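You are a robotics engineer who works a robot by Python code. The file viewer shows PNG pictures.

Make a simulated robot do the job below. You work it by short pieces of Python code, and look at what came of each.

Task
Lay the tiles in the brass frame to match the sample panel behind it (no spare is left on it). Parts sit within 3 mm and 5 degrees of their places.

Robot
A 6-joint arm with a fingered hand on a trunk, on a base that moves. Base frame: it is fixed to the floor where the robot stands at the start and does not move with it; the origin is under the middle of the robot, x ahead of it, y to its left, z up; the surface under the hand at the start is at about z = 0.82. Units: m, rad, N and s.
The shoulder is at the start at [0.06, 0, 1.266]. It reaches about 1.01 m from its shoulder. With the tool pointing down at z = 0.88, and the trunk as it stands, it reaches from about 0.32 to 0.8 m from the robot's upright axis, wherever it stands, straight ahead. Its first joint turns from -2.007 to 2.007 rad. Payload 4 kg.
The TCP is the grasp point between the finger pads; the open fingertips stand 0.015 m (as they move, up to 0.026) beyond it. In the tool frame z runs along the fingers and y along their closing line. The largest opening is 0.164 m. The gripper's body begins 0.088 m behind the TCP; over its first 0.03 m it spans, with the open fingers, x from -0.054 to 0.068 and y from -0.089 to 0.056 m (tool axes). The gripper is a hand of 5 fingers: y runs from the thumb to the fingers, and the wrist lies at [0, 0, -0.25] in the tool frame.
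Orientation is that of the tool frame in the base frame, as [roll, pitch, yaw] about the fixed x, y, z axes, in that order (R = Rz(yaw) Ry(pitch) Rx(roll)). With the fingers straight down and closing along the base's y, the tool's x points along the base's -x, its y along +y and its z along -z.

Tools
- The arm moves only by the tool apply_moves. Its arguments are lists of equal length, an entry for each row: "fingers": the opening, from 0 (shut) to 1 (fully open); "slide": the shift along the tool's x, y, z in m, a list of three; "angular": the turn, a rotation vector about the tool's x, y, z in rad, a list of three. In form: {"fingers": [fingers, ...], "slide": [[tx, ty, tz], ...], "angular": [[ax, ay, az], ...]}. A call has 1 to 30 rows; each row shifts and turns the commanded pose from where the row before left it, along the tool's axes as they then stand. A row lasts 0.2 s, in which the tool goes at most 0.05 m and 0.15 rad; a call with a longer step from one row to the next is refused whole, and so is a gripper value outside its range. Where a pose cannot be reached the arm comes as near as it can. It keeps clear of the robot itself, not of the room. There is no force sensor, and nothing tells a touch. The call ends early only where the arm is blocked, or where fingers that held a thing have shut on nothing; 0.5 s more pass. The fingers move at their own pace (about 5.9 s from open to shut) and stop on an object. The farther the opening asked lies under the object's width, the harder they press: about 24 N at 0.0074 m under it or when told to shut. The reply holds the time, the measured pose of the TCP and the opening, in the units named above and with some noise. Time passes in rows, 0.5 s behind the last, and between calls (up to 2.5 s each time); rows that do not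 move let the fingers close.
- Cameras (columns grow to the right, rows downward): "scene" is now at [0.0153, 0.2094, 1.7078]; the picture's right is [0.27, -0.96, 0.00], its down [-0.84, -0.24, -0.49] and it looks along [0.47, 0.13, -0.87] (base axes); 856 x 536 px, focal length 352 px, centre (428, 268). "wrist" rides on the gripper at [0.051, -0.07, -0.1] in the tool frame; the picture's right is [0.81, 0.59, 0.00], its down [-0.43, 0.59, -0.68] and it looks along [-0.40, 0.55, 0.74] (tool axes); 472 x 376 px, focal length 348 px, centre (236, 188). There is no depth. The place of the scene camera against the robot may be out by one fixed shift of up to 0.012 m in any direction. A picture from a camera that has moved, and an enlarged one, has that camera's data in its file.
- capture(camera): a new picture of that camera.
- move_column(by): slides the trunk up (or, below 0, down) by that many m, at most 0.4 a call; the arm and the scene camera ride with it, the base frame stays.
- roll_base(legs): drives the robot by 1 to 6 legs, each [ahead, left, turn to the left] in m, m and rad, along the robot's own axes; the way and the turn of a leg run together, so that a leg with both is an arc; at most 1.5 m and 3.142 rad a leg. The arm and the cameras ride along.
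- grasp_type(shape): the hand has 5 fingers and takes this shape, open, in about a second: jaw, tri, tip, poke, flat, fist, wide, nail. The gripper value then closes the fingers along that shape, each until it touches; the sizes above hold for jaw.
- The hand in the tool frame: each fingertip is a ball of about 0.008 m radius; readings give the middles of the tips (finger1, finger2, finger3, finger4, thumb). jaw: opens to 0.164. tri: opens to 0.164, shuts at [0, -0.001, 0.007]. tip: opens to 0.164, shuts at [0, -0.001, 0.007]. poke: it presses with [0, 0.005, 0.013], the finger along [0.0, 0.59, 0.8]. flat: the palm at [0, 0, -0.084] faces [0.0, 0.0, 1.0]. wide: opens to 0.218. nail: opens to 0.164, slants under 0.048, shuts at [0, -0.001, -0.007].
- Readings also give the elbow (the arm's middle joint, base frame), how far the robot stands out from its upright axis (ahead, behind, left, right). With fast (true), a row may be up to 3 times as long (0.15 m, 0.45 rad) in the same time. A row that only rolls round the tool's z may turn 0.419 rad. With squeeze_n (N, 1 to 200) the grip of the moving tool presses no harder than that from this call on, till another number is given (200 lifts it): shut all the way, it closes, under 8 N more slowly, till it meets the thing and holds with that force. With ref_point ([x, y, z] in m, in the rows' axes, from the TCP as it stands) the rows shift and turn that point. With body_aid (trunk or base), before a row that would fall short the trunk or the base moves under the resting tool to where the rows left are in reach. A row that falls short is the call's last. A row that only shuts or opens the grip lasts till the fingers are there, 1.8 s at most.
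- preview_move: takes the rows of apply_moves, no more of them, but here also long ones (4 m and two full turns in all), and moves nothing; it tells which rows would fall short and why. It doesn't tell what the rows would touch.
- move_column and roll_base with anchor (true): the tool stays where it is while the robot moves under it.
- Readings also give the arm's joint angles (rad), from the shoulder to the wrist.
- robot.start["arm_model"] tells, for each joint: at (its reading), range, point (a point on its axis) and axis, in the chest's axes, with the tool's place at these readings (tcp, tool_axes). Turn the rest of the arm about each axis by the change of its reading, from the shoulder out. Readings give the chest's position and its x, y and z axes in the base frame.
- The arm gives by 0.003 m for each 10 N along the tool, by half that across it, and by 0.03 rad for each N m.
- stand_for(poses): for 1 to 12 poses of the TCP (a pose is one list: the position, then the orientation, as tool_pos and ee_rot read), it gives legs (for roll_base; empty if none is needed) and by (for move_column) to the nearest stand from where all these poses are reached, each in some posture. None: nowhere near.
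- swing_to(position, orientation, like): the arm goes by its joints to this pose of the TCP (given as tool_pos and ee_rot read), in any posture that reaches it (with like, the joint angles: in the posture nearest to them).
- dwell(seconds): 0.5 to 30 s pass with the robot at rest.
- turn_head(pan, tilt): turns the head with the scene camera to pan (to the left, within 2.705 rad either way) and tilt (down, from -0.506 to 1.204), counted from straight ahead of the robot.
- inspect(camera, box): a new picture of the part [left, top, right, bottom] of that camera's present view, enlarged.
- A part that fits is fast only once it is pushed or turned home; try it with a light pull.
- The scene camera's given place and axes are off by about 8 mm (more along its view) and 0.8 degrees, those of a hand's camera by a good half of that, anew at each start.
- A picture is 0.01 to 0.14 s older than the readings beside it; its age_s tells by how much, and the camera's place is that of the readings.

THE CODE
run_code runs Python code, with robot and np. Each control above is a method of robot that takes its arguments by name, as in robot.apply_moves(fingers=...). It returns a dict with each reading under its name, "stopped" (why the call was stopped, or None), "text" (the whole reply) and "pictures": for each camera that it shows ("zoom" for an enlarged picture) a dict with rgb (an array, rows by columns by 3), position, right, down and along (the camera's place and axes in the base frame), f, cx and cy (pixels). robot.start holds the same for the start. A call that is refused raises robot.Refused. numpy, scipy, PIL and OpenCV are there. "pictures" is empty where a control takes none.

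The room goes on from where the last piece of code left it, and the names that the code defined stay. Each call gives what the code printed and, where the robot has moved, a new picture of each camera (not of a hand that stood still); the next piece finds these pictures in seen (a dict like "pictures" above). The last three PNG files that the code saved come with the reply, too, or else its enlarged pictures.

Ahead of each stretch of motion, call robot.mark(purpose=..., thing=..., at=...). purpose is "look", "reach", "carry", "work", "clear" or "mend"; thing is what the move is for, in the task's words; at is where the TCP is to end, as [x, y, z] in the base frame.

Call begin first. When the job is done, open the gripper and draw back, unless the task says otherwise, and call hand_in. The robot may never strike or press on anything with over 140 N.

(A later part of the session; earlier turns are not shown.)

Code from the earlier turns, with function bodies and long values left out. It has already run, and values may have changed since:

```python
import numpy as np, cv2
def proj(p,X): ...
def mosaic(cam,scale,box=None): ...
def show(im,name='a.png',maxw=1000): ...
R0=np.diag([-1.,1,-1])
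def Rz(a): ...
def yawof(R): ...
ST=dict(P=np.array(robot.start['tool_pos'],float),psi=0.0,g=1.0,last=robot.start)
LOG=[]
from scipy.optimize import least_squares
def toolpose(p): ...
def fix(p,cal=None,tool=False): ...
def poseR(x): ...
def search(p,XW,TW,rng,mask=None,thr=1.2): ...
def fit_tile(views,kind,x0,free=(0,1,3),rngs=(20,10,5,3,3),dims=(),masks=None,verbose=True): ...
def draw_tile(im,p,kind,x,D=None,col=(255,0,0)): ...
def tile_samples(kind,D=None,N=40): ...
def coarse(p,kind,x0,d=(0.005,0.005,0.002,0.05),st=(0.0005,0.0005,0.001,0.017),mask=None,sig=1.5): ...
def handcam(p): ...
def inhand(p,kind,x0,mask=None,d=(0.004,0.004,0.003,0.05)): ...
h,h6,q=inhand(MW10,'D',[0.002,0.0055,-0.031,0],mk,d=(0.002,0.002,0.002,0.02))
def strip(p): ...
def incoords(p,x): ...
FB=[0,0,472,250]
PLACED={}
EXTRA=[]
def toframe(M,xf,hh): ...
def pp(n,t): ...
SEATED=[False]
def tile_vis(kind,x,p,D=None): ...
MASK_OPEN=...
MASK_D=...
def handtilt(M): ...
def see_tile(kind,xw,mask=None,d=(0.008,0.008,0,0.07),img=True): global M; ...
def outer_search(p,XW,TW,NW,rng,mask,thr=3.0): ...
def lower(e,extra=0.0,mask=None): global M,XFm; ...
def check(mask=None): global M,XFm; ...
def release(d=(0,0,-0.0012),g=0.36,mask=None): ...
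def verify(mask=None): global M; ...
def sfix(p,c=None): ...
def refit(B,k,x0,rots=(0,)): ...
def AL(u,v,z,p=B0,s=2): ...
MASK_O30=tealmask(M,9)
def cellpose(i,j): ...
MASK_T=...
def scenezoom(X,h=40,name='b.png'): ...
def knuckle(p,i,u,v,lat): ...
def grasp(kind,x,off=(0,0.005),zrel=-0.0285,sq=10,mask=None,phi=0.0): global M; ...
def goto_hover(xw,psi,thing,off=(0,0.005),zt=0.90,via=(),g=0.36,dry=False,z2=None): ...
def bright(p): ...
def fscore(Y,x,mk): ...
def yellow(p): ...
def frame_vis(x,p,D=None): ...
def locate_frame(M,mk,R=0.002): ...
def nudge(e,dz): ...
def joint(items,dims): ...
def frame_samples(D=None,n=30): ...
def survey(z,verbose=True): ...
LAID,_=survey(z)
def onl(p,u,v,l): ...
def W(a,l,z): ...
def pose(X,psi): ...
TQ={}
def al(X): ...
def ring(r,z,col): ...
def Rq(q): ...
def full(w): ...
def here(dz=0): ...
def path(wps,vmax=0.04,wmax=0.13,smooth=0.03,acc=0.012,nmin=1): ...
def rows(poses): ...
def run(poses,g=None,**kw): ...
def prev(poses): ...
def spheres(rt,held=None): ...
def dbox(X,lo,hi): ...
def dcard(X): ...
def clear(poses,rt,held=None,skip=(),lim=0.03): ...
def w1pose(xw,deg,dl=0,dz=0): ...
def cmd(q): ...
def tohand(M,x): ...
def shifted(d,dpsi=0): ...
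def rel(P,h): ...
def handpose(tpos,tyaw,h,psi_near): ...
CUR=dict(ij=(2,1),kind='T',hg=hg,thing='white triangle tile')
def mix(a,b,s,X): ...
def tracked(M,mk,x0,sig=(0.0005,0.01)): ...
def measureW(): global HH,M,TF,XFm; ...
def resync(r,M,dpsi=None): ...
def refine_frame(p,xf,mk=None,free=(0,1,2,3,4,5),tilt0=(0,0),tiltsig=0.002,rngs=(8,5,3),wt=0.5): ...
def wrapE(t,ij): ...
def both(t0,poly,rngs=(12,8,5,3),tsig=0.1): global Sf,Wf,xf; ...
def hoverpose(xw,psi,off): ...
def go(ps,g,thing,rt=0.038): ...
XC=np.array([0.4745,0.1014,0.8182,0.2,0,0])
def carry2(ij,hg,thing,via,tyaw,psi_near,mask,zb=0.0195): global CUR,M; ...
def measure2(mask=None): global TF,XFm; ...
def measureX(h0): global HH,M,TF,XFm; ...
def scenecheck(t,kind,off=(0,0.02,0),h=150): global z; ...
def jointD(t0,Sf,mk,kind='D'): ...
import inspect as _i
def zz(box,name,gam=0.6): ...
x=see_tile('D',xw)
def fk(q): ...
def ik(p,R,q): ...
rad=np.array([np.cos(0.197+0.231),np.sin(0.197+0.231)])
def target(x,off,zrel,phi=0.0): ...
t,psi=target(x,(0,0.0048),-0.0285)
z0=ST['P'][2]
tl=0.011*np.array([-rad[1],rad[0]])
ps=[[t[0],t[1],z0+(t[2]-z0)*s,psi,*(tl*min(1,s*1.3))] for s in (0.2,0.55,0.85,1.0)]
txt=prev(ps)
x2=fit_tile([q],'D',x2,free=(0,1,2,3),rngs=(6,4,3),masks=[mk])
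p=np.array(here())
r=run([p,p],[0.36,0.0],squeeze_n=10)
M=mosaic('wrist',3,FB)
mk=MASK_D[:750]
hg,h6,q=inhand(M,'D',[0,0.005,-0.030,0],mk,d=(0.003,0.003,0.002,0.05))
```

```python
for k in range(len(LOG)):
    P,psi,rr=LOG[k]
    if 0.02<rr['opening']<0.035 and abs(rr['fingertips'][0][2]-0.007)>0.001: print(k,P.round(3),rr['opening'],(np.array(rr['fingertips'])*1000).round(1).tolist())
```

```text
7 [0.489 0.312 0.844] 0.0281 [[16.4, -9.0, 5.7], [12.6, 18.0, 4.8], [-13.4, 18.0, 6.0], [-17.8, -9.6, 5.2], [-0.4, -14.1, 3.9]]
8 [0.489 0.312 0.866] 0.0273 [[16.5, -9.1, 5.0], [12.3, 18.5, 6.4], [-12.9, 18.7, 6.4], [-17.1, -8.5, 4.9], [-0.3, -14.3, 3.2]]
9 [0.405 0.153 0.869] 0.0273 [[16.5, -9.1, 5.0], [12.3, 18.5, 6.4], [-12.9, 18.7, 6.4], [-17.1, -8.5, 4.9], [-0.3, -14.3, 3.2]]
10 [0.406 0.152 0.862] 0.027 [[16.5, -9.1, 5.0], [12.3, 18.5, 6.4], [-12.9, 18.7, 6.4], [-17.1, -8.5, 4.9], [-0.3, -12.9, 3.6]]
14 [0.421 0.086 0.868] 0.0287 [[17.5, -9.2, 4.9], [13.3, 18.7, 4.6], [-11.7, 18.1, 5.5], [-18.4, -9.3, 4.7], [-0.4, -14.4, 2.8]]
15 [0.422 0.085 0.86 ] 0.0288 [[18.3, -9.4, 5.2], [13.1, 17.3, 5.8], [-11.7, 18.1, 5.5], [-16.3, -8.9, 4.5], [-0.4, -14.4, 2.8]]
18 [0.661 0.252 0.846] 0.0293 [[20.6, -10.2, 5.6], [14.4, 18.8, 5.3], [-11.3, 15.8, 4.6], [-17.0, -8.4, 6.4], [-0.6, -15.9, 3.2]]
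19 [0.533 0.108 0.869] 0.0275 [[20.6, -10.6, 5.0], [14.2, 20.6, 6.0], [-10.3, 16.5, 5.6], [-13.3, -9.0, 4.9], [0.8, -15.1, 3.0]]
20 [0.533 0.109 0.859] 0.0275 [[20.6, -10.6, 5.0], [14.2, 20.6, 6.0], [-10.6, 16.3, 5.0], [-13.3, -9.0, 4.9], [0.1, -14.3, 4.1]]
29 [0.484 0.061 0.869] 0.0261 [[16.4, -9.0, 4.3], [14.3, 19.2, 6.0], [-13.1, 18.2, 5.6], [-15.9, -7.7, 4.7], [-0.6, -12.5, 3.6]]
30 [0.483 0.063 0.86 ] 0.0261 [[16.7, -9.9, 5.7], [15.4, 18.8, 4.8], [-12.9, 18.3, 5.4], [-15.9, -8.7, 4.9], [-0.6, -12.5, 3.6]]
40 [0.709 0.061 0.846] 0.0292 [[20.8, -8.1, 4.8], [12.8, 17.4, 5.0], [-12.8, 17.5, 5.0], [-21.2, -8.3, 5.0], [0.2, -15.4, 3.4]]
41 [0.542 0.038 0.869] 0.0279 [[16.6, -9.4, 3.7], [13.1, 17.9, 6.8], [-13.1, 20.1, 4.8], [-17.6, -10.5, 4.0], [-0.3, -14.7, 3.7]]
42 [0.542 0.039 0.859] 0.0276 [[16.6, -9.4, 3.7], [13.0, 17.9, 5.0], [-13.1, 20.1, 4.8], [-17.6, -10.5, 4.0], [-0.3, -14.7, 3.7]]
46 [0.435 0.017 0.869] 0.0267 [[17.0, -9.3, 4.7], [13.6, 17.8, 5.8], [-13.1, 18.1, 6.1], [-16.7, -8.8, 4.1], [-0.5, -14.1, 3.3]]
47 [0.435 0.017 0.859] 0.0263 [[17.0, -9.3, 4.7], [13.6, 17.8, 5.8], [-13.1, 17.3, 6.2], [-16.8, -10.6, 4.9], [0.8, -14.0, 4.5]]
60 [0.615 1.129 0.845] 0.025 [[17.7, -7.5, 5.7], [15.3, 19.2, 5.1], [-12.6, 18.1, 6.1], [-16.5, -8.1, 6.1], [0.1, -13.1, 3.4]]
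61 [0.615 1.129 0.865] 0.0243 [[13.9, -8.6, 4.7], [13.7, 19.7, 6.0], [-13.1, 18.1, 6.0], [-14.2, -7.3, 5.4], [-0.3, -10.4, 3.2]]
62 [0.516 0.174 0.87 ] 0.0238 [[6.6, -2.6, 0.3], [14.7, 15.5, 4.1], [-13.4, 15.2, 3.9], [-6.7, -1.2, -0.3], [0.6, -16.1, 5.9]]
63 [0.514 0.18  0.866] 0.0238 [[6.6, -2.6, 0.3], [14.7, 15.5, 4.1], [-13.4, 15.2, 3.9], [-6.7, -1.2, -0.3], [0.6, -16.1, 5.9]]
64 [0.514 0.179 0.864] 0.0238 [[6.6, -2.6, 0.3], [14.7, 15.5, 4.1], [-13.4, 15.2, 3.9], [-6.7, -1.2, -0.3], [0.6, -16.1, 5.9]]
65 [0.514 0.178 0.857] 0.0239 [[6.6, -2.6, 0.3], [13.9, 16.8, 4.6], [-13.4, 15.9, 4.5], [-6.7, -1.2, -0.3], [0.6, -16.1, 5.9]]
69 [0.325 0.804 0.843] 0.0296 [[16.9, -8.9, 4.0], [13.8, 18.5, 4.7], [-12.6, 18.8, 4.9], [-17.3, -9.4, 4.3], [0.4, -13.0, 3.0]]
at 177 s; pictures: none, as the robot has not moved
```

```python
src=_i.getsource(carry2).replace('vmax=0.044,acc=0.009','vmax=0.035,acc=0.007').replace('def carry2','def carry3');exec(src)
XC=np.array([0.4745,0.1025,0.8182]+list(XC[3:]))
hg=np.array([0.0001,0.0061,-0.0292,0.006,0.006,-0.005]);a=np.array(here())
via=[(0,np.r_[a[:2],0.93]),(0.05,W(0.50,0.72,0.99)),(0.4,W(0.66,0.60,1.01)),(0.7,W(0.66,0.37,1.0)),(0.97,W(0.50,0.08,0.935))]
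hg4=hg.copy();hg4[4:]=0
r=carry3((0,1),hg4,'grey diamond tile',via,0.2,0.2,MASK_D)
e=measure2(MASK_D)
```

```text
33 every row is in reach
 {'stemR': (32.9, 5), 'frame': (0.7, 5)}
t 177.9 stop None pos [0.3233 0.8046 0.8665] cmd [0.3249 0.8044 0.8634] psi -0.0306 cmd -0.0325 zax [-0.0092 -0.0073 -0.9999] open 0.0284
 q [-0.23, 0.668, 0.0, 2.428, -0.042, 0.054, -1.073] chest [-0.0125, 0.6693, 1.2655]
hand n 112 inl 107 mm [  0.28   6.03 -30.13] deg [-0.2  -0.4  -0.14]
  by edge {2: (34, -0.0), 3: (7, 0.5), 7: (3, 0.1), 8: (6, -0.4), 10: (14, -0.1), 11: (1, 0.2), 12: (26, -0.5), 18: (6, 0.8), 22: (3, -3.1), 30: (10, -0.8), 31: (2, -0.3)}
t 186.3 stop None pos [0.4682 0.1315 0.8709] cmd [0.4686 0.1308 0.8677] psi 0.2026 cmd 0.1980 zax [ 0.0052 -0.0006 -1.    ] open 0.0284
 q [1.107, 1.251, 0.0, 0.984, 0.003, 0.902, -2.69] chest [-0.0131, 0.666, 1.2646]
[[0.0171, -0.0089, 0.0043], [0.0132, 0.0193, 0.0053], [-0.0132, 0.0175, 0.0053], [-0.0168, -0.009, 0.0047], [0.0004, -0.013, 0.003]]
hand n 114 inl 102 mm [  0.3    5.88 -30.11] deg [-0.54 -1.22 -0.61]
  by edge {2: (34, 0.0), 3: (7, 0.2), 7: (3, 0.7), 8: (6, -0.3), 10: (14, -0.4), 11: (1, 2.4), 12: (27, -1.2), 18: (6, 0.9), 22: (3, -2.5), 30: (11, -1.2), 31: (2, -1.3)}
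 scores [79, 66, 79, 79, 25, 79, 79, 73, 79]
 frame [0.4747 0.1025 0.8199] ang [11.67 -0.1   0.03] n 118 inl 117 med 0.15 {}
TILE mm [ 1.27 34.99 20.21] deg [-0.54 -1.25 -0.87]
ERR mm [ 1.27 -0.01 10.21] deg [-0.54 -1.25 -0.87]
 frame+ n 79/319 med 0.35 mm [474.74 102.43 819.99] deg [11.68 -0.13  0.09]
ERR with tiles mm [ 1.23  0.04 10.08] deg [-0.55 -1.24 -0.93]
at 186 s; pictures: scene, wrist, a.png
```

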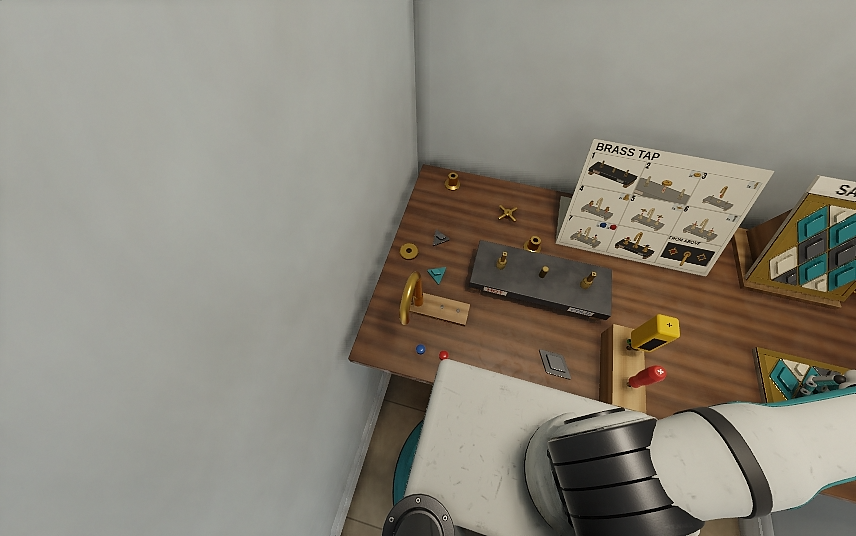

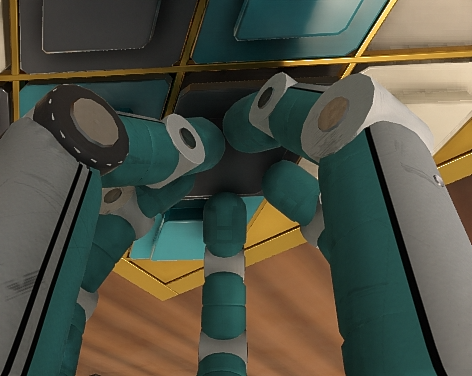

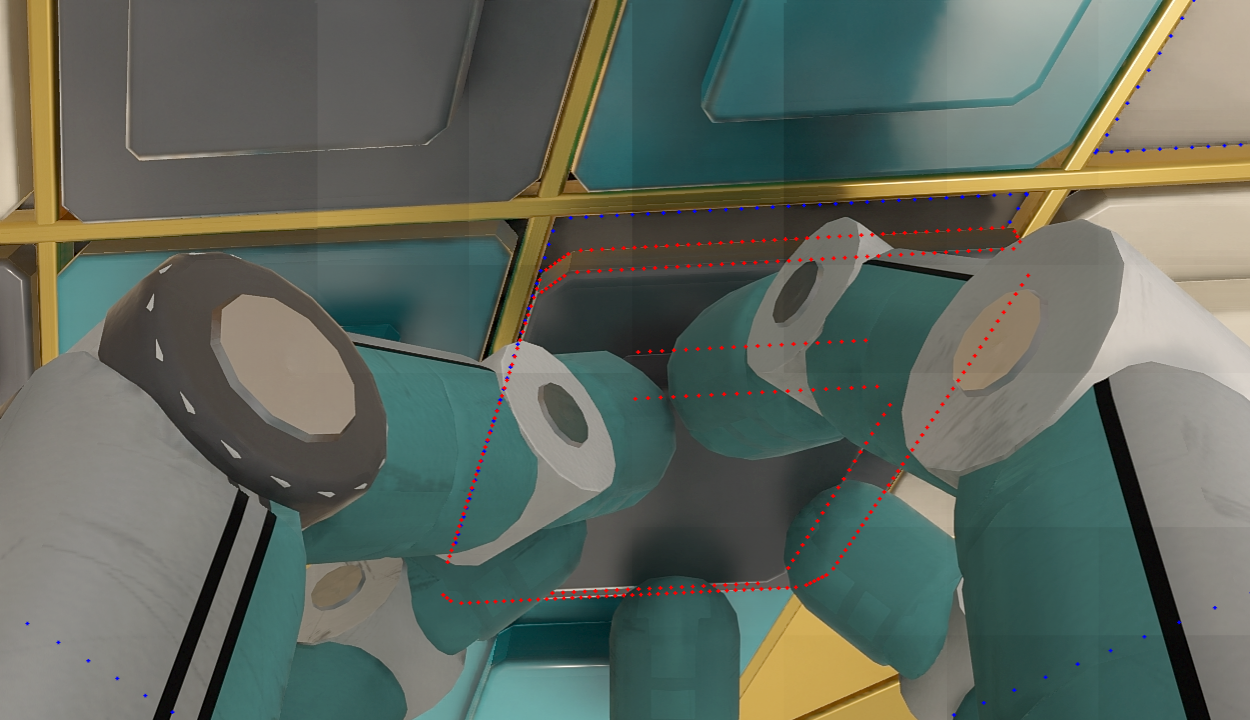

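```python
r=nudge(e*np.array([0.85,1,1,1,1,1]),-0.0045);print(r['fingertips']);e=measure2(MASK_D)
```

```text
t 187.1 stop None pos [0.4676 0.1324 0.865 ] cmd [0.4676 0.1306 0.8632] psi 0.2136 cmd 0.2075 zax [ 0.0009  0.0008 -1.    ] open 0.0284
 q [1.107, 1.262, 0.0, 0.977, 0.003, 0.901, -2.698] chest [-0.0131, 0.666, 1.2646]
[[0.0171, -0.0089, 0.0043], [0.0132, 0.0193, 0.0053], [-0.0132, 0.0175, 0.0053], [-0.0168, -0.009, 0.0047], [0.0004, -0.013, 0.003]]
hand n 114 inl 103 mm [  0.29   5.87 -30.1 ] deg [-0.55 -1.12 -0.64]
  by edge {2: (34, 0.0), 3: (7, 0.4), 7: (3, 0.3), 8: (6, -0.4), 10: (14, -0.3), 11: (1, 1.6), 12: (28, 0.5), 18: (6, 0.6), 22: (3, -2.8), 30: (11, -1.0), 31: (1, -1.1)}
 scores [81, 78, 81, 81, 78, 81, 33, 77, 80]
 frame [0.4749 0.1024 0.8184] ang [11.83 -0.07  0.03] n 113 inl 107 med 0.13 {}
TILE mm [ 0.52 35.61 16.07] deg [-0.3  -1.05 -0.84]
ERR mm [0.52 0.61 6.07] deg [-0.3  -1.05 -0.84]
 frame+ n 81/324 med 0.36 mm [474.89 102.35 818.56] deg [11.87 -0.11  0.06]
ERR with tiles mm [0.5  0.63 5.94] deg [-0.34 -1.02 -0.88]
at 187 s; pictures: scene, wrist, a.png
```

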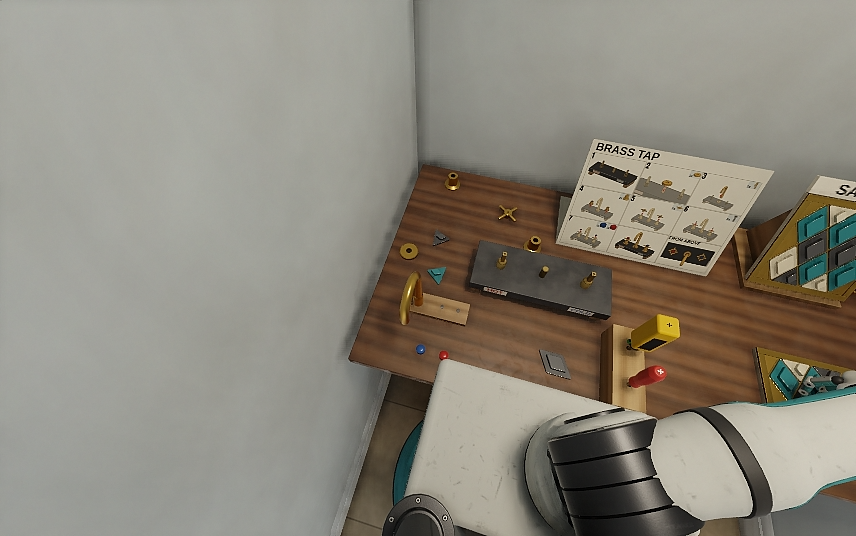

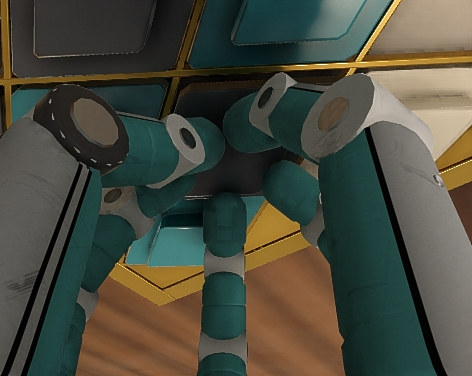

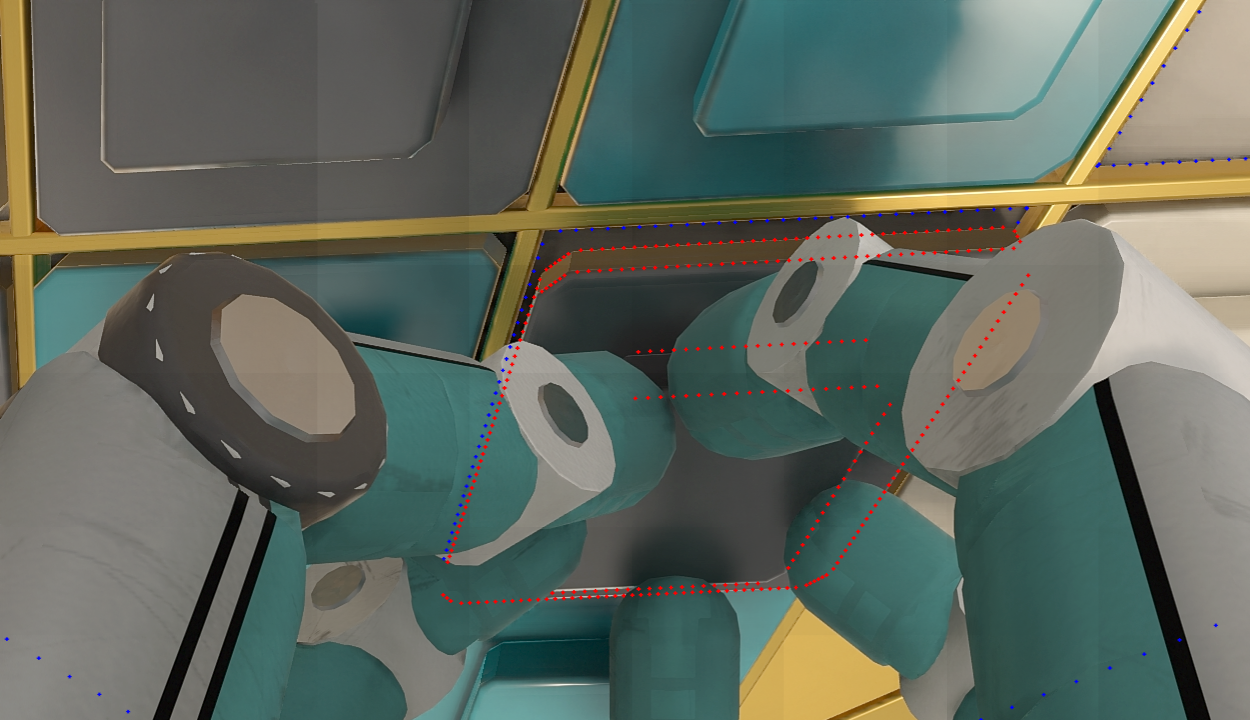

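```python
e=lower(np.array([0.0004,0.0006,0.0060,-0.003,0,0]),0.0,MASK_D)
```

```text
t 188.3 stop None pos [0.4673 0.1301 0.8614] cmd [0.4673 0.1299 0.8572] psi 0.2116 cmd 0.2105 zax [ 0.0004  0.0027 -1.    ] open 0.0283
 q [1.108, 1.278, 0.0, 0.958, 0.003, 0.904, -2.7] chest [-0.0132, 0.6661, 1.2646]
[[0.0171, -0.0089, 0.0043], [0.0132, 0.0193, 0.0053], [-0.0132, 0.0175, 0.0053], [-0.0168, -0.009, 0.0047], [0.0004, -0.013, 0.003]]
 scores [50, 52, 52, 54, 21, 52, 28, 60, 53]
 frame [0.4782 0.1006 0.8236] ang [12.47 -0.05 -0.  ] n 85 inl 64 med 0.28 {}
ERR if unmoved in hand mm [-2.36  1.57 -3.41] deg [-0.92 -0.94 -0.75]
at 188 s; pictures: scene, wrist, a.png
```

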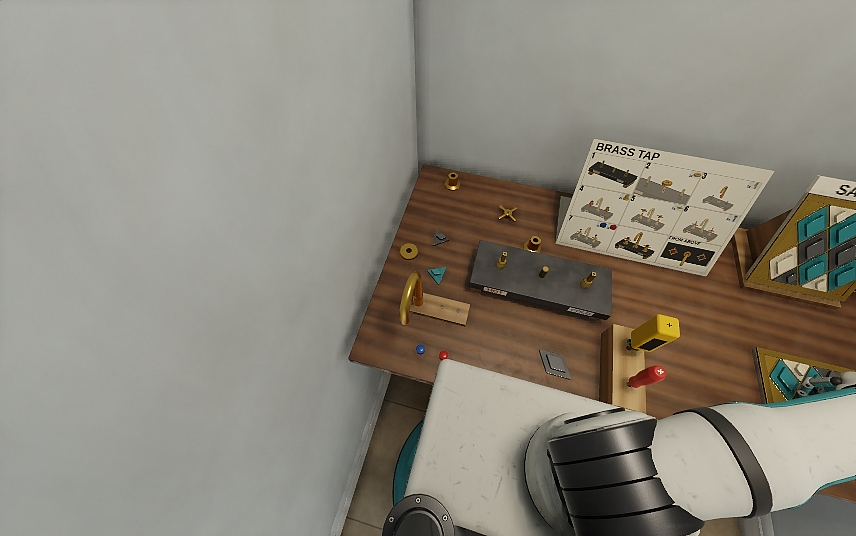

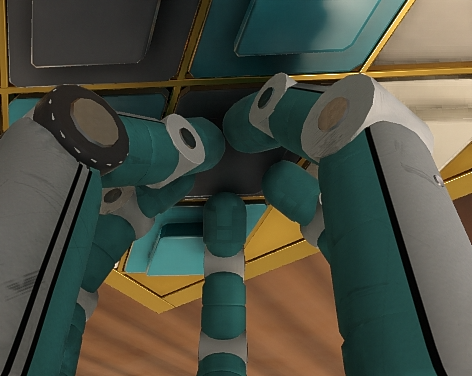

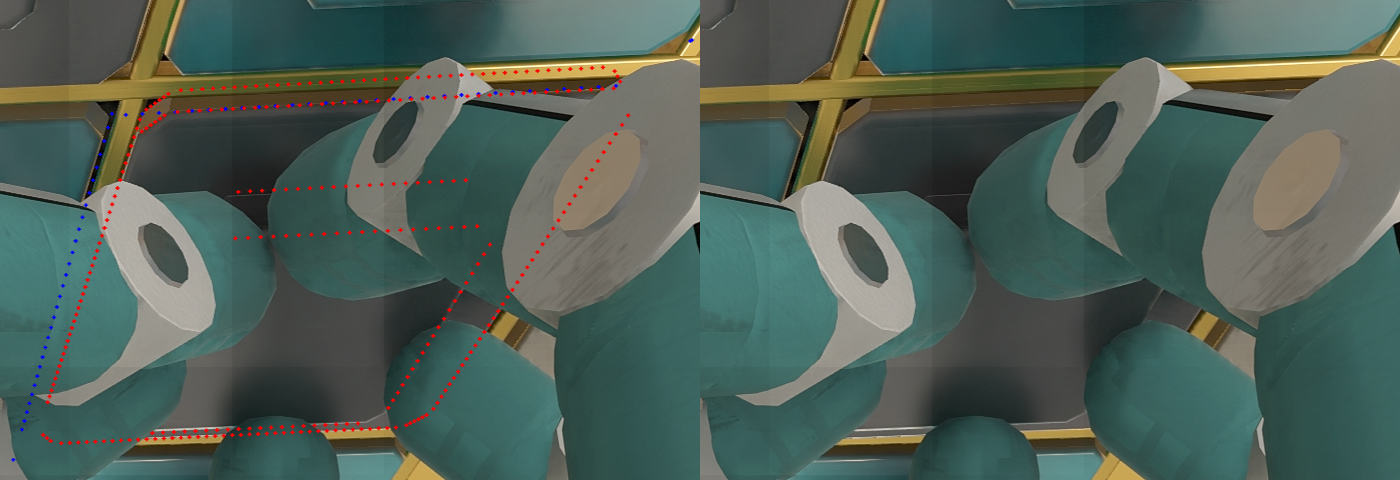

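```python
EXTRA[:]=[('D',cellpose(0,1))]
for dz in (0.8185,0.820):
    xf=refine_frame(fix(M),np.array([0.4748,0.1020,dz,np.radians(11.7),0,0]),MASK_D[:900],rngs=(12,8,8,5,3));pp('ERR',wrapE(toframe(M,xf,HH),(0,1)))
EXTRA[:]=[]
```

```text
 frame+ n 44/291 med 0.37 mm [474.6  102.48 819.07] deg [11.51 -0.17 -0.07]
ERR mm [ 0.17 -1.12  1.23] deg [ 0.03 -0.79 -0.72]
 frame+ n 44/291 med 0.37 mm [474.6  102.48 819.07] deg [11.51 -0.16 -0.07]
ERR mm [ 0.17 -1.12  1.22] deg [ 0.03 -0.8  -0.72]
at 188 s; pictures: none, as the robot has not moved
```

```python
robot.mark(purpose='clear',thing='grey diamond tile',at=[0.4673,0.1305,0.860])
p=shifted((0,0.0003,-0.0004));r=run([p,p],[0.0,0.30]);PLACED[CUR['ij']]=CUR['thing'];print(r['fingertips'])
XG=np.array([0.4748,0.1024,0.8192,np.radians(11.65),0,0])
def verify2(mask):
    global M
    kind=CUR['kind'];M=mosaic('wrist',3,[0,0,472,300]);mk=mask[:900];EXTRA[:]=[(kind,cellpose(*CUR['ij']))]
    xf=refine_frame(fix(M),XG,mk,rngs=(12,8,8,8,5,3));EXTRA[:]=[];Wf=incoords(fix(M),xf);SEATED[0]=True
    try:
        t=fit_tile([Wf],kind,cellpose(*CUR['ij']),rngs=(8,5,3),masks=[mk]);t=fit_tile([Wf],kind,t,free=(0,1,2,3),rngs=(5,3),masks=[mk]);t6=fit_tile([Wf],kind,t,free=(0,1,2,3,4,5),rngs=(8,5,3),masks=[mk])
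        im=bright(M);draw_tile(im,Wf,kind,t)
        for ij,tt in LAID.items(): draw_tile(im,Wf,'D' if abs(ij[0])<2 else 'T',tt,col=(255,0,255))
    finally: SEATED[0]=False
    show(im[:720],'a.png',1416);return t
t01=verify2(MASK_O30)
```

```text
t 189.5 stop None pos [0.4679 0.1289 0.8585] cmd [0.4673 0.1302 0.8568] psi 0.2136 cmd 0.2105 zax [ 0.0004  0.0027 -1.    ] open 0.049
 q [1.108, 1.279, 0.0, 0.958, 0.003, 0.902, -2.7] chest [-0.0131, 0.666, 1.2646]
[[0.0309, -0.0104, 0.0061], [0.0203, 0.0267, 0.0071], [-0.0197, 0.0275, 0.0072], [-0.0319, -0.0101, 0.006], [-0.0002, -0.0319, 0.0067]]
 frame+ n 26/264 med 0.37 mm [474.93 102.83 820.71] deg [11.37 -0.03 -0.14]
 fit D [0.0003 0.0349 0.01  ] ang [0.17 0.   0.  ] n 156 inl 144 med 0.20 {}
 fit D [0.0002 0.0347 0.0102] ang [0.16 0.   0.  ] n 155 inl 143 med 0.21 {}
 fit D [0.0002 0.0348 0.0102] ang [0.3  0.13 0.15] n 152 inl 141 med 0.23 {}
at 190 s; pictures: scene, wrist, a.png
```

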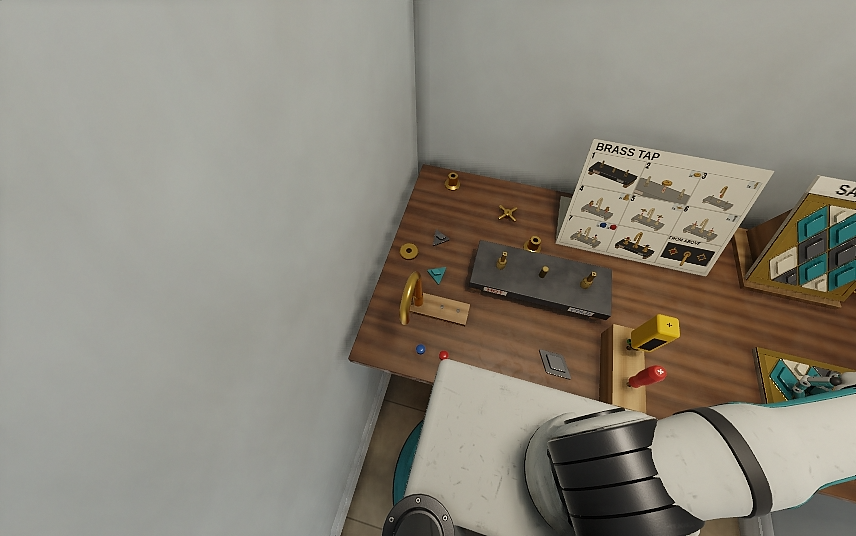

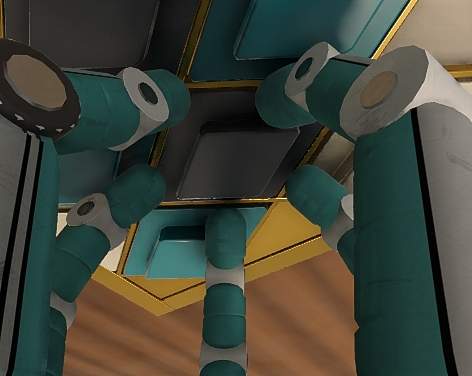

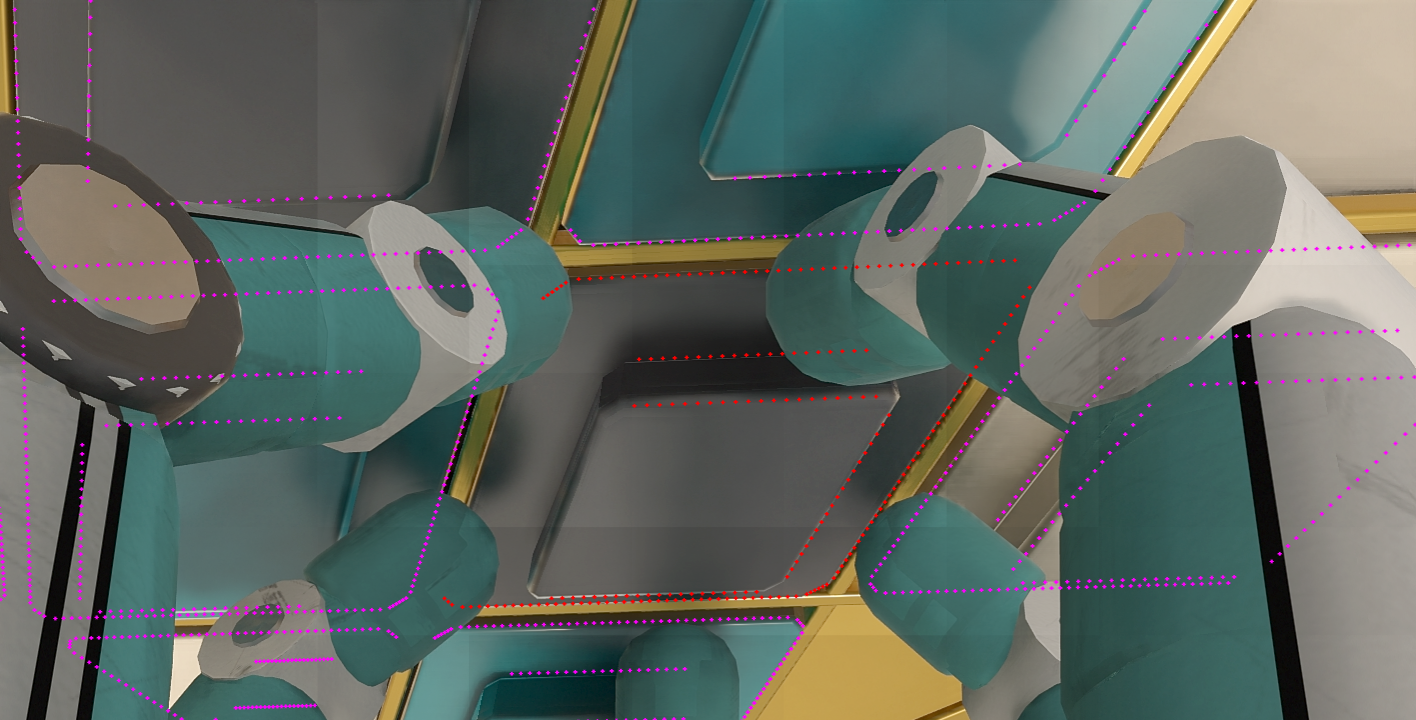

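```python
LAID[(0,1)]=np.array([0.0002,0.0348,0.0100,0.003,0,0])
xw=TQ['g1'];a=np.array(here());t=hoverpose(xw,xw[3],(0.0003,0.0023));t[:3]+=[-0.001,-0.001,-0.001]
ps=path([mix(a,t,0,np.r_[a[:2],0.915]),mix(a,t,0.25,W(0.665,0.38,0.99)),mix(a,t,0.75,W(0.71,0.79,0.995)),mix(a,t,0.97,W(0.72,0.955,0.97)),mix(a,t,1,np.r_[t[:2],0.915]),t],vmax=0.046,acc=0.012,smooth=0.08)
print(len(ps),clear(ps,0.034,lim=0.09));print(prev(ps)[:200])
z=scenezoom(np.r_[xw[:2],0.83],h=45);Z=sfix(z);im=bright(z)
for k in ('g1','t1'): draw_tile(im,Z,'T',TQ[k])
show(im,'b.png')
```

```text
28 {'frame': (10.5, 0), 'yellow': (61.1, 4), 'stemR': (33.5, 0), 'pin': (64.1, 0), 'stemL': (36.5, 0), 'tap': (47.8, 0), 'wallL': (55.6, 4), 'spout': (86.6, 4)}
every row is in reach
fingertips at the last pose, as now bent (base frame): [[0.493, 1.118, 0.86], [0.531, 1.119, 0.859], [0.543, 1.08, 0.859], [0.511, 1.059, 0.86], [0.481, 1.082, 0.859]]
at 190 s; pictures: scene, wrist, b.png
```

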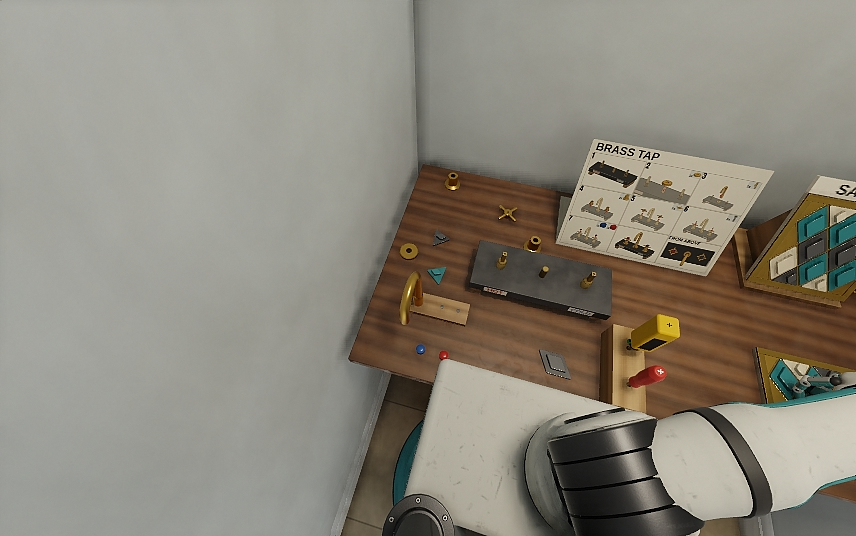

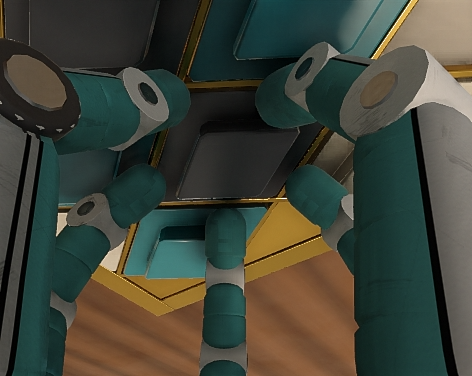

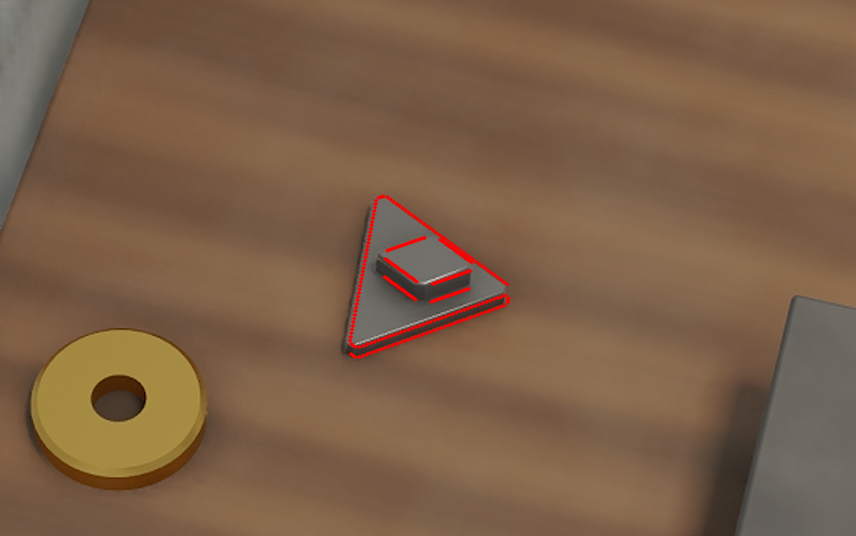

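```python
r=go(ps,0.30,'grey triangle tile',rt=0.034);x=see_tile('T',xw,mask=MASK_O30)
```

```text
28 every row is in reach
 {'frame': (10.5, 0), 'stemR': (33.5, 0), 'stemL': (36.5, 0)}
t 196.1 stop None pos [0.5118 1.0922 0.8656] cmd [0.5131 1.0908 0.863 ] psi -1.2656 cmd -1.2674 zax [ 0.005  -0.0005 -1.    ] open 0.0489
 q [-0.531, 1.073, 0.0, 1.363, -0.002, 0.7, 0.421] chest [-0.0124, 0.671, 1.2665]
 fit T [ 0.0005  0.0021 -0.0448] ang [ 0.3  -0.31  0.05] n 156 inl 109 med 0.58 {}
 fit T [ 0.0021  0.0038 -0.048 ] ang [-0.17 -0.31  0.05] n 175 inl 158 med 0.31 {}
at 196 s; pictures: scene, wrist, a.png
```

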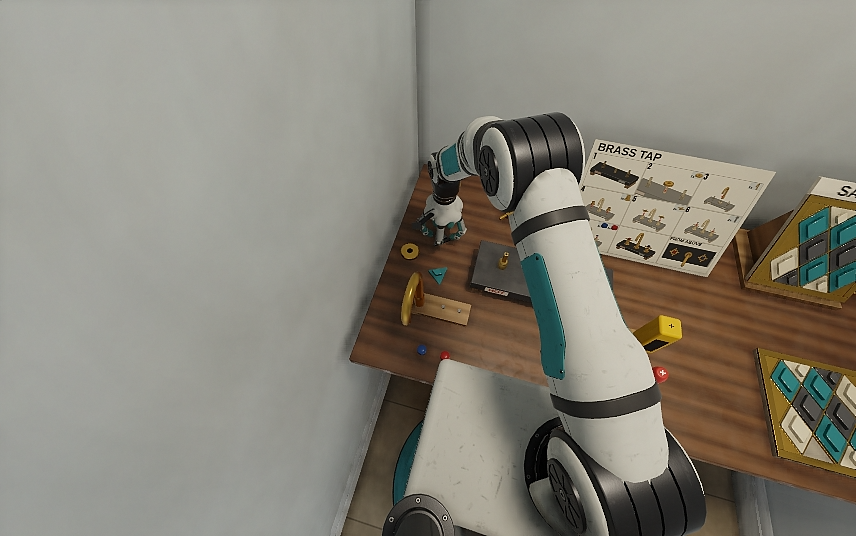

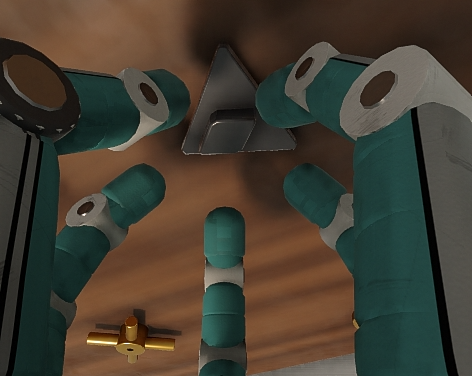

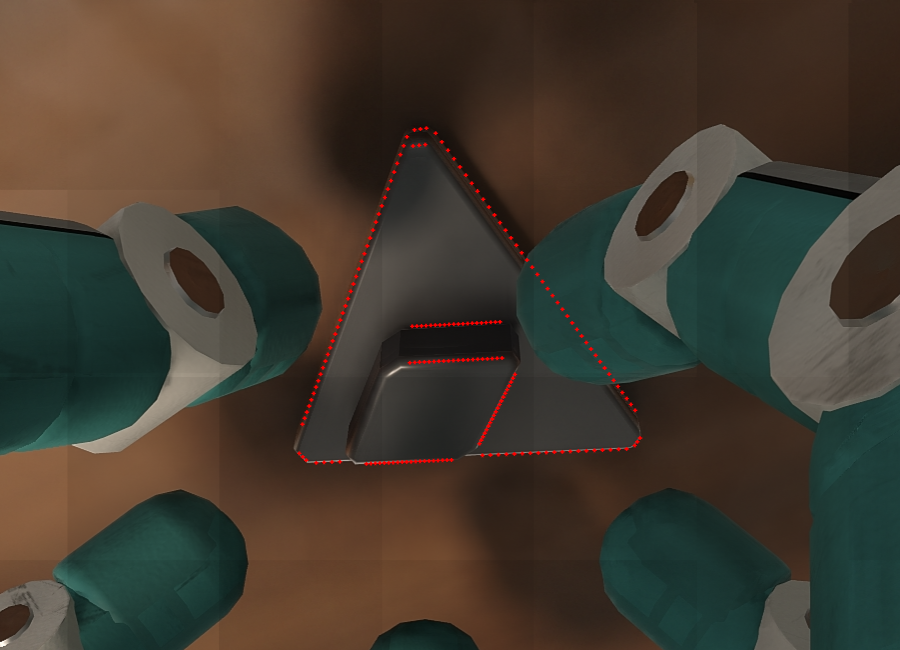

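```python
t,psi=target(x,(0.0003,0.0023),-0.0285);z0=ST['P'][2]
ps=[[t[0],t[1],z0+(t[2]-z0)*s,psi,0,0] for s in (0.2,0.55,0.85,1.0)]
txt=prev(ps);assert txt.startswith('every'),txt
r=run(ps,0.30)
M=mosaic('wrist',3,FB);q=handcam(M);mk=MASK_O30[:750]
x2=coarse(q,'T',np.r_[0.0003,0.0023,-0.029,0,handtilt(M)],d=(0.003,0.003,0.002,0.03),mask=mk);x2=fit_tile([q],'T',x2,free=(0,1,2,3),rngs=(6,4,3),masks=[mk])
d=np.r_[x2[:2]-[0.0003,0.0023],x2[2]+0.0285];print(d)
assert np.abs(d).max()<0.003
p=np.array(here());p[:3]+=Rz(ST['psi'])@d*0.7
r=run([p,p],[0.30,0.0],squeeze_n=10);print(r['fingertips'])
M=mosaic('wrist',3,FB);mk=MASK_T[:750];q=handcam(M)
h=coarse(q,'T',[0.0003,0.0023,-0.0303,0],d=(0.004,0.004,0,0.07),mask=mk);hg=fit_tile([q],'T',h,rngs=(6,4,3),masks=[mk]);h4=fit_tile([q],'T',hg,free=(0,1,2,3),rngs=(6,4,3),masks=[mk])
show(draw_tile(bright(M),q,'T',h4)[100:700,350:1100],'a.png')
for k in range(len(LOG)):
    P,psi_,rr=LOG[k]
    if rr['opening']<0.02: print(k,P.round(3),round(psi_,2),rr['opening'],(np.array(rr['fingertips'])*1000).round(1).tolist())
```

```text
t 197.2 stop None pos [0.5149 1.0911 0.8468] cmd [0.5154 1.0895 0.8435] psi -1.2656 cmd -1.2704 zax [ 0.005  -0.0005 -1.    ] open 0.0489
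 q [-0.525, 1.115, 0.0, 1.337, -0.002, 0.682, 0.415] chest [-0.0124, 0.6711, 1.2665]
 fit T [-0.0012  0.0042 -0.0319] ang [-0.13 -0.22  0.14] n 159 inl 138 med 0.23 {}
[-0.0015  0.0019 -0.0034]
Traceback (most recent call last):
  File "code124", line 8, in <module>
    assert np.abs(d).max()<0.003
           ^^^^^^^^^^^^^^^^^^^^^
AssertionError
at 197 s; pictures: scene, wrist, 1327_zoom.png, 1328_zoom.png, 1329_zoom.png
```

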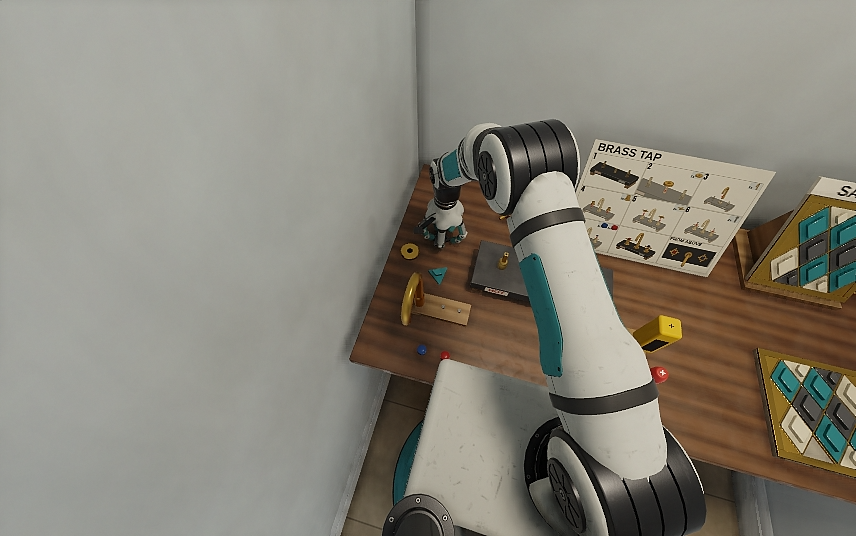

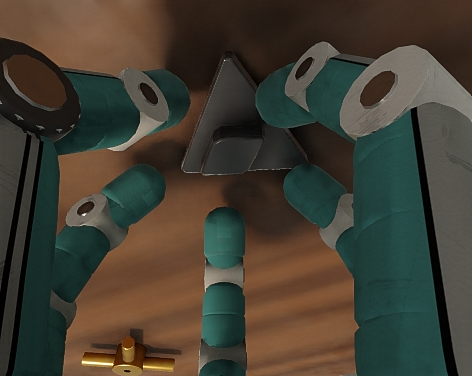

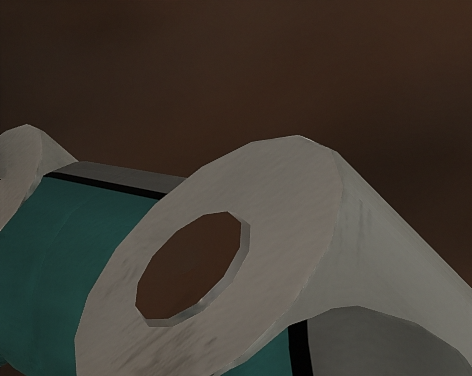

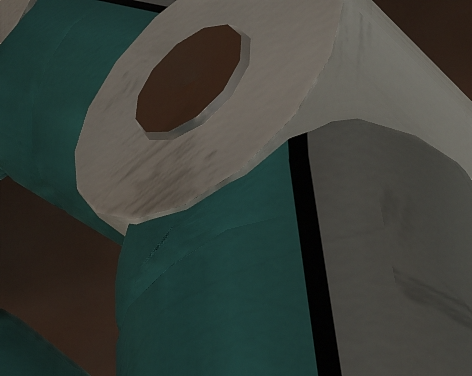

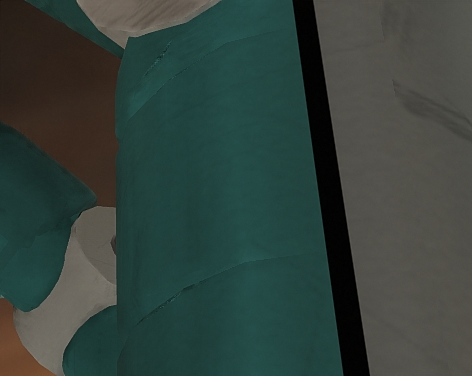

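```python
pa=fk(np.array(LOG[-2][2]['joint angles']))[0];pb=fk(np.array(LOG[-1][2]['joint angles']))[0];print(pb-pa, pb[2]+1.2665)
for k in (-8,-9,-10): print(LOG[k][0],fk(np.array(LOG[k][2]['joint angles']))[0][2]+LOG[k][2]['chest position'][2],LOG[k][2]['tool_pos'])
x3=fit_tile([q],'T',np.r_[x2[:2]-[0.0012,0.0016],-0.029,x2[3:]],rngs=(6,4,3),masks=[mk])
im=np.clip(255*(M['rgb']/255.)**0.5,0,255).astype(np.uint8)
A=draw_tile(im.copy(),q,'T',x2)[130:560,500:970];B=draw_tile(im.copy(),q,'T',x3)[130:560,500:970]
show(cv2.resize(np.hstack([A,B]),None,fx=1.7,fy=1.7),'a.png',1600);show(cv2.resize(im[130:560,500:970],None,fx=2,fy=2),'b.png',1000)
```

```text
[ 0.003  -0.0025 -0.0185] 0.8511523501811198
[0.3249 0.8044 0.8634] 0.8670459986381563 [0.3233, 0.8046, 0.8665]
[0.3249 0.8044 0.8434] 0.8479895078528271 [0.3236, 0.8048, 0.8474]
[0.3255 0.8032 0.8434] 0.8470330148436328 [0.3243, 0.8028, 0.8461]
 fit T [-0.0031  0.0026 -0.029 ] ang [-0.15 -0.22  0.14] n 130 inl 101 med 0.26 {}
at 197 s; pictures: a.png, b.png
```

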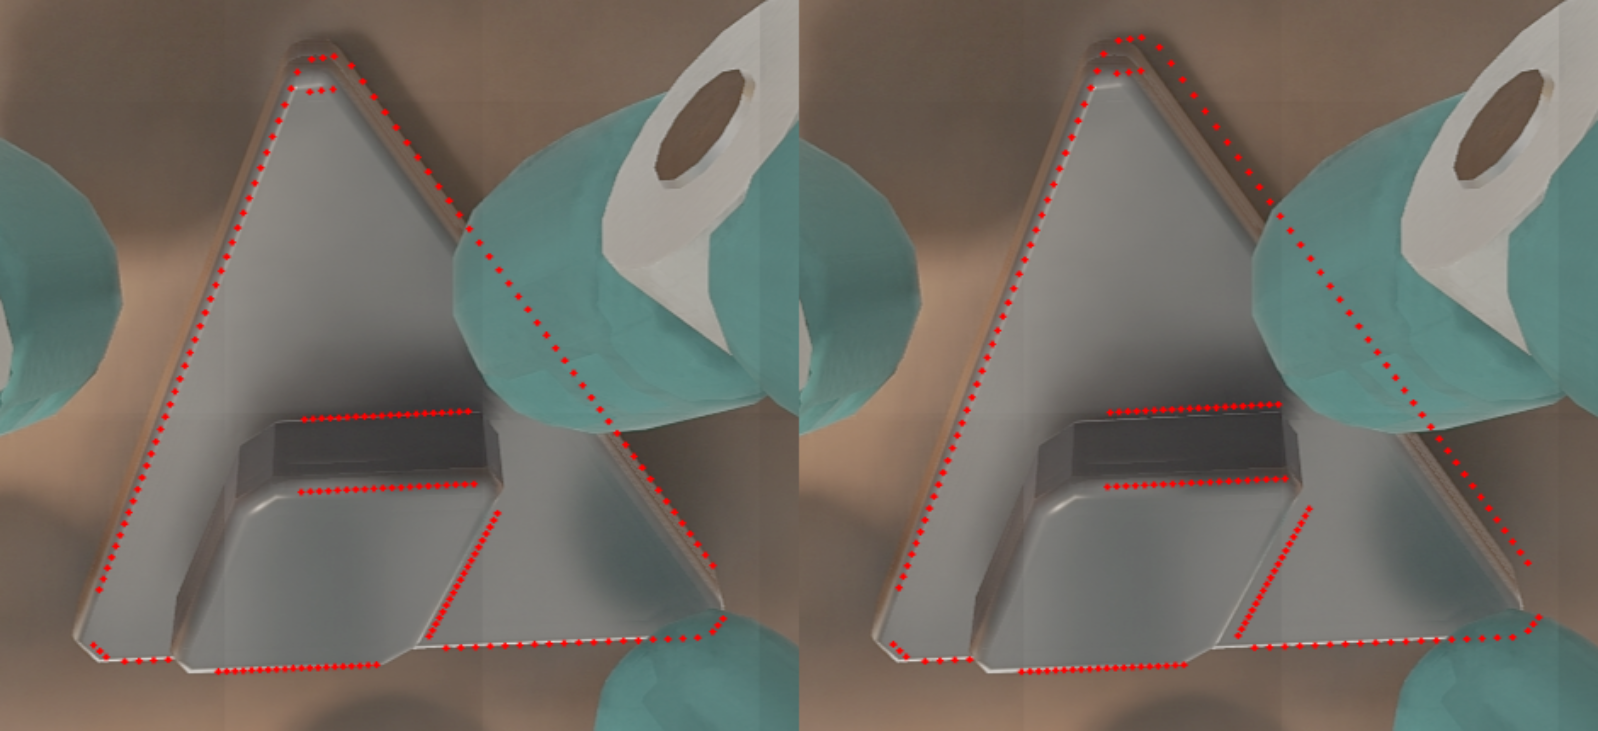

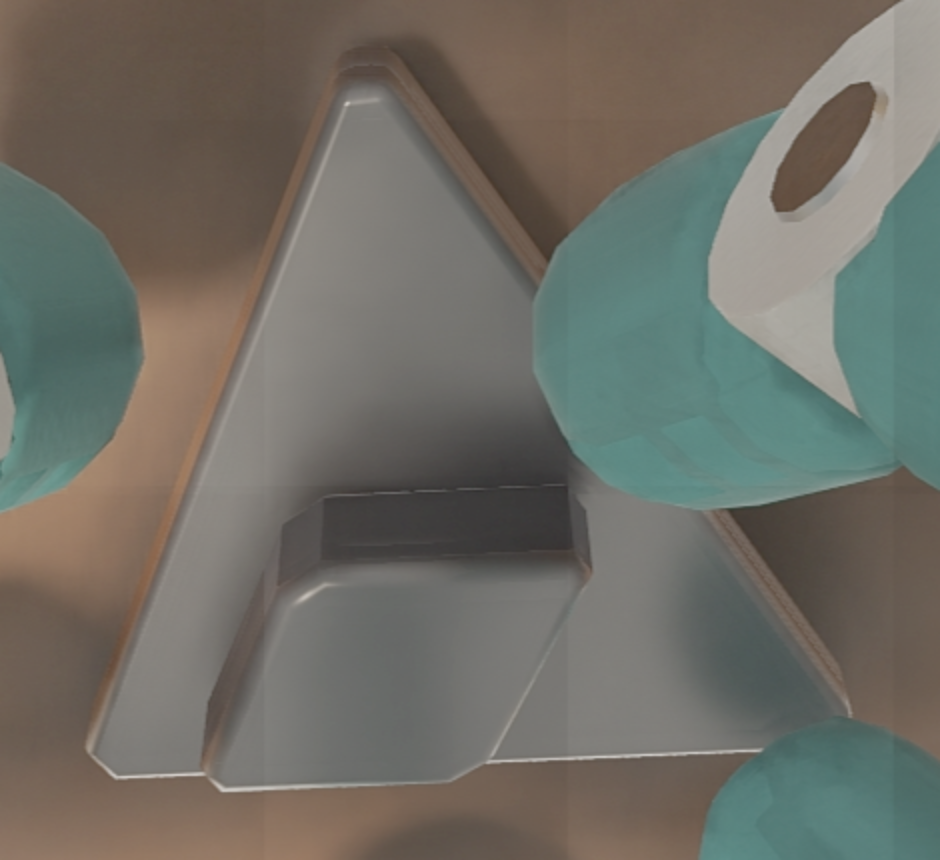

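```python
def fitT(q,x0,mk,free=(0,1,2,3),rngs=(10,6,4,3),outer=True,tsig=0.03):
    x=x0.copy();free=list(free);X,T,Nn,lab=tile_samples('T')
    for it,rng in enumerate(rngs):
        R=poseR(x);w=tile_vis('T',x,q);w[w==0.4]=0.15;e,n,ok=search(q,X@R.T+x[:3],T@R.T,min(rng,5),mk,thr=2)
        if outer:
            k=np.isin(lab,outer);e[k],n[k],ok[k]=outer_search(q,X[k]@R.T+x[:3],T[k]@R.T,Nn[k]@R.T,rng+2,mk)
        ok&=w>0
        def f(v):
            y=x.copy();y[free]=v;return np.r_[((proj(q,X[ok]@poseR(y).T+y[:3])-e[ok])*n[ok]).sum(1)*w[ok],y[4:]/tsig]
        so=least_squares(f,x[free],loss='cauchy',f_scale=max(rng/3,1),x_scale=0.001);x[free]=so.x
    k=ok.sum();pp('fitT',x);print('  by edge',{int(l):(int((lab[ok]==l).sum()),round(float(np.median((so.fun[:k]/w[ok])[lab[ok]==l])),1)) for l in np.unique(lab[ok])});return x
X,T,Nn,lab=tile_samples('T');w=tile_vis('T',x2,q);uv=proj(q,X@poseR(x2).T+x2[:3])
for l in np.unique(lab[w>0]): print(l,uv[lab==l].mean(0).round(),w[lab==l].max(),(lab==l).sum())
x4=fitT(q,np.r_[-0.0016,0.0024,-0.0295,x2[3:]],mk,rngs=(3,3,3),outer=None)
```

```text
1 [820. 326.] 1.0 40
2 [613. 336.] 1.0 40
7 [690. 164.] 1.0 3
10 [741. 512.] 1.0 40
15 [559. 513.] 1.0 3
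16 [922. 498.] 1.0 3
17 [689. 183.] 0.4 3
22 [727. 374.] 0.5 20
30 [675. 523.] 0.7 20
31 [772. 469.] 0.7 20
32 [728. 417.] 0.4 20
fitT mm [ -1.47   2.95 -30.4 ] deg [-0.1  -0.22  0.14]
  by edge {1: (24, 0.3), 2: (40, 0.0), 7: (3, -1.5), 10: (16, -0.3), 15: (3, 2.4), 17: (3, -0.4), 22: (20, -1.5), 30: (20, 0.3), 31: (20, -0.6), 32: (20, 2.0)}
at 197 s; pictures: none, as the robot has not moved
```

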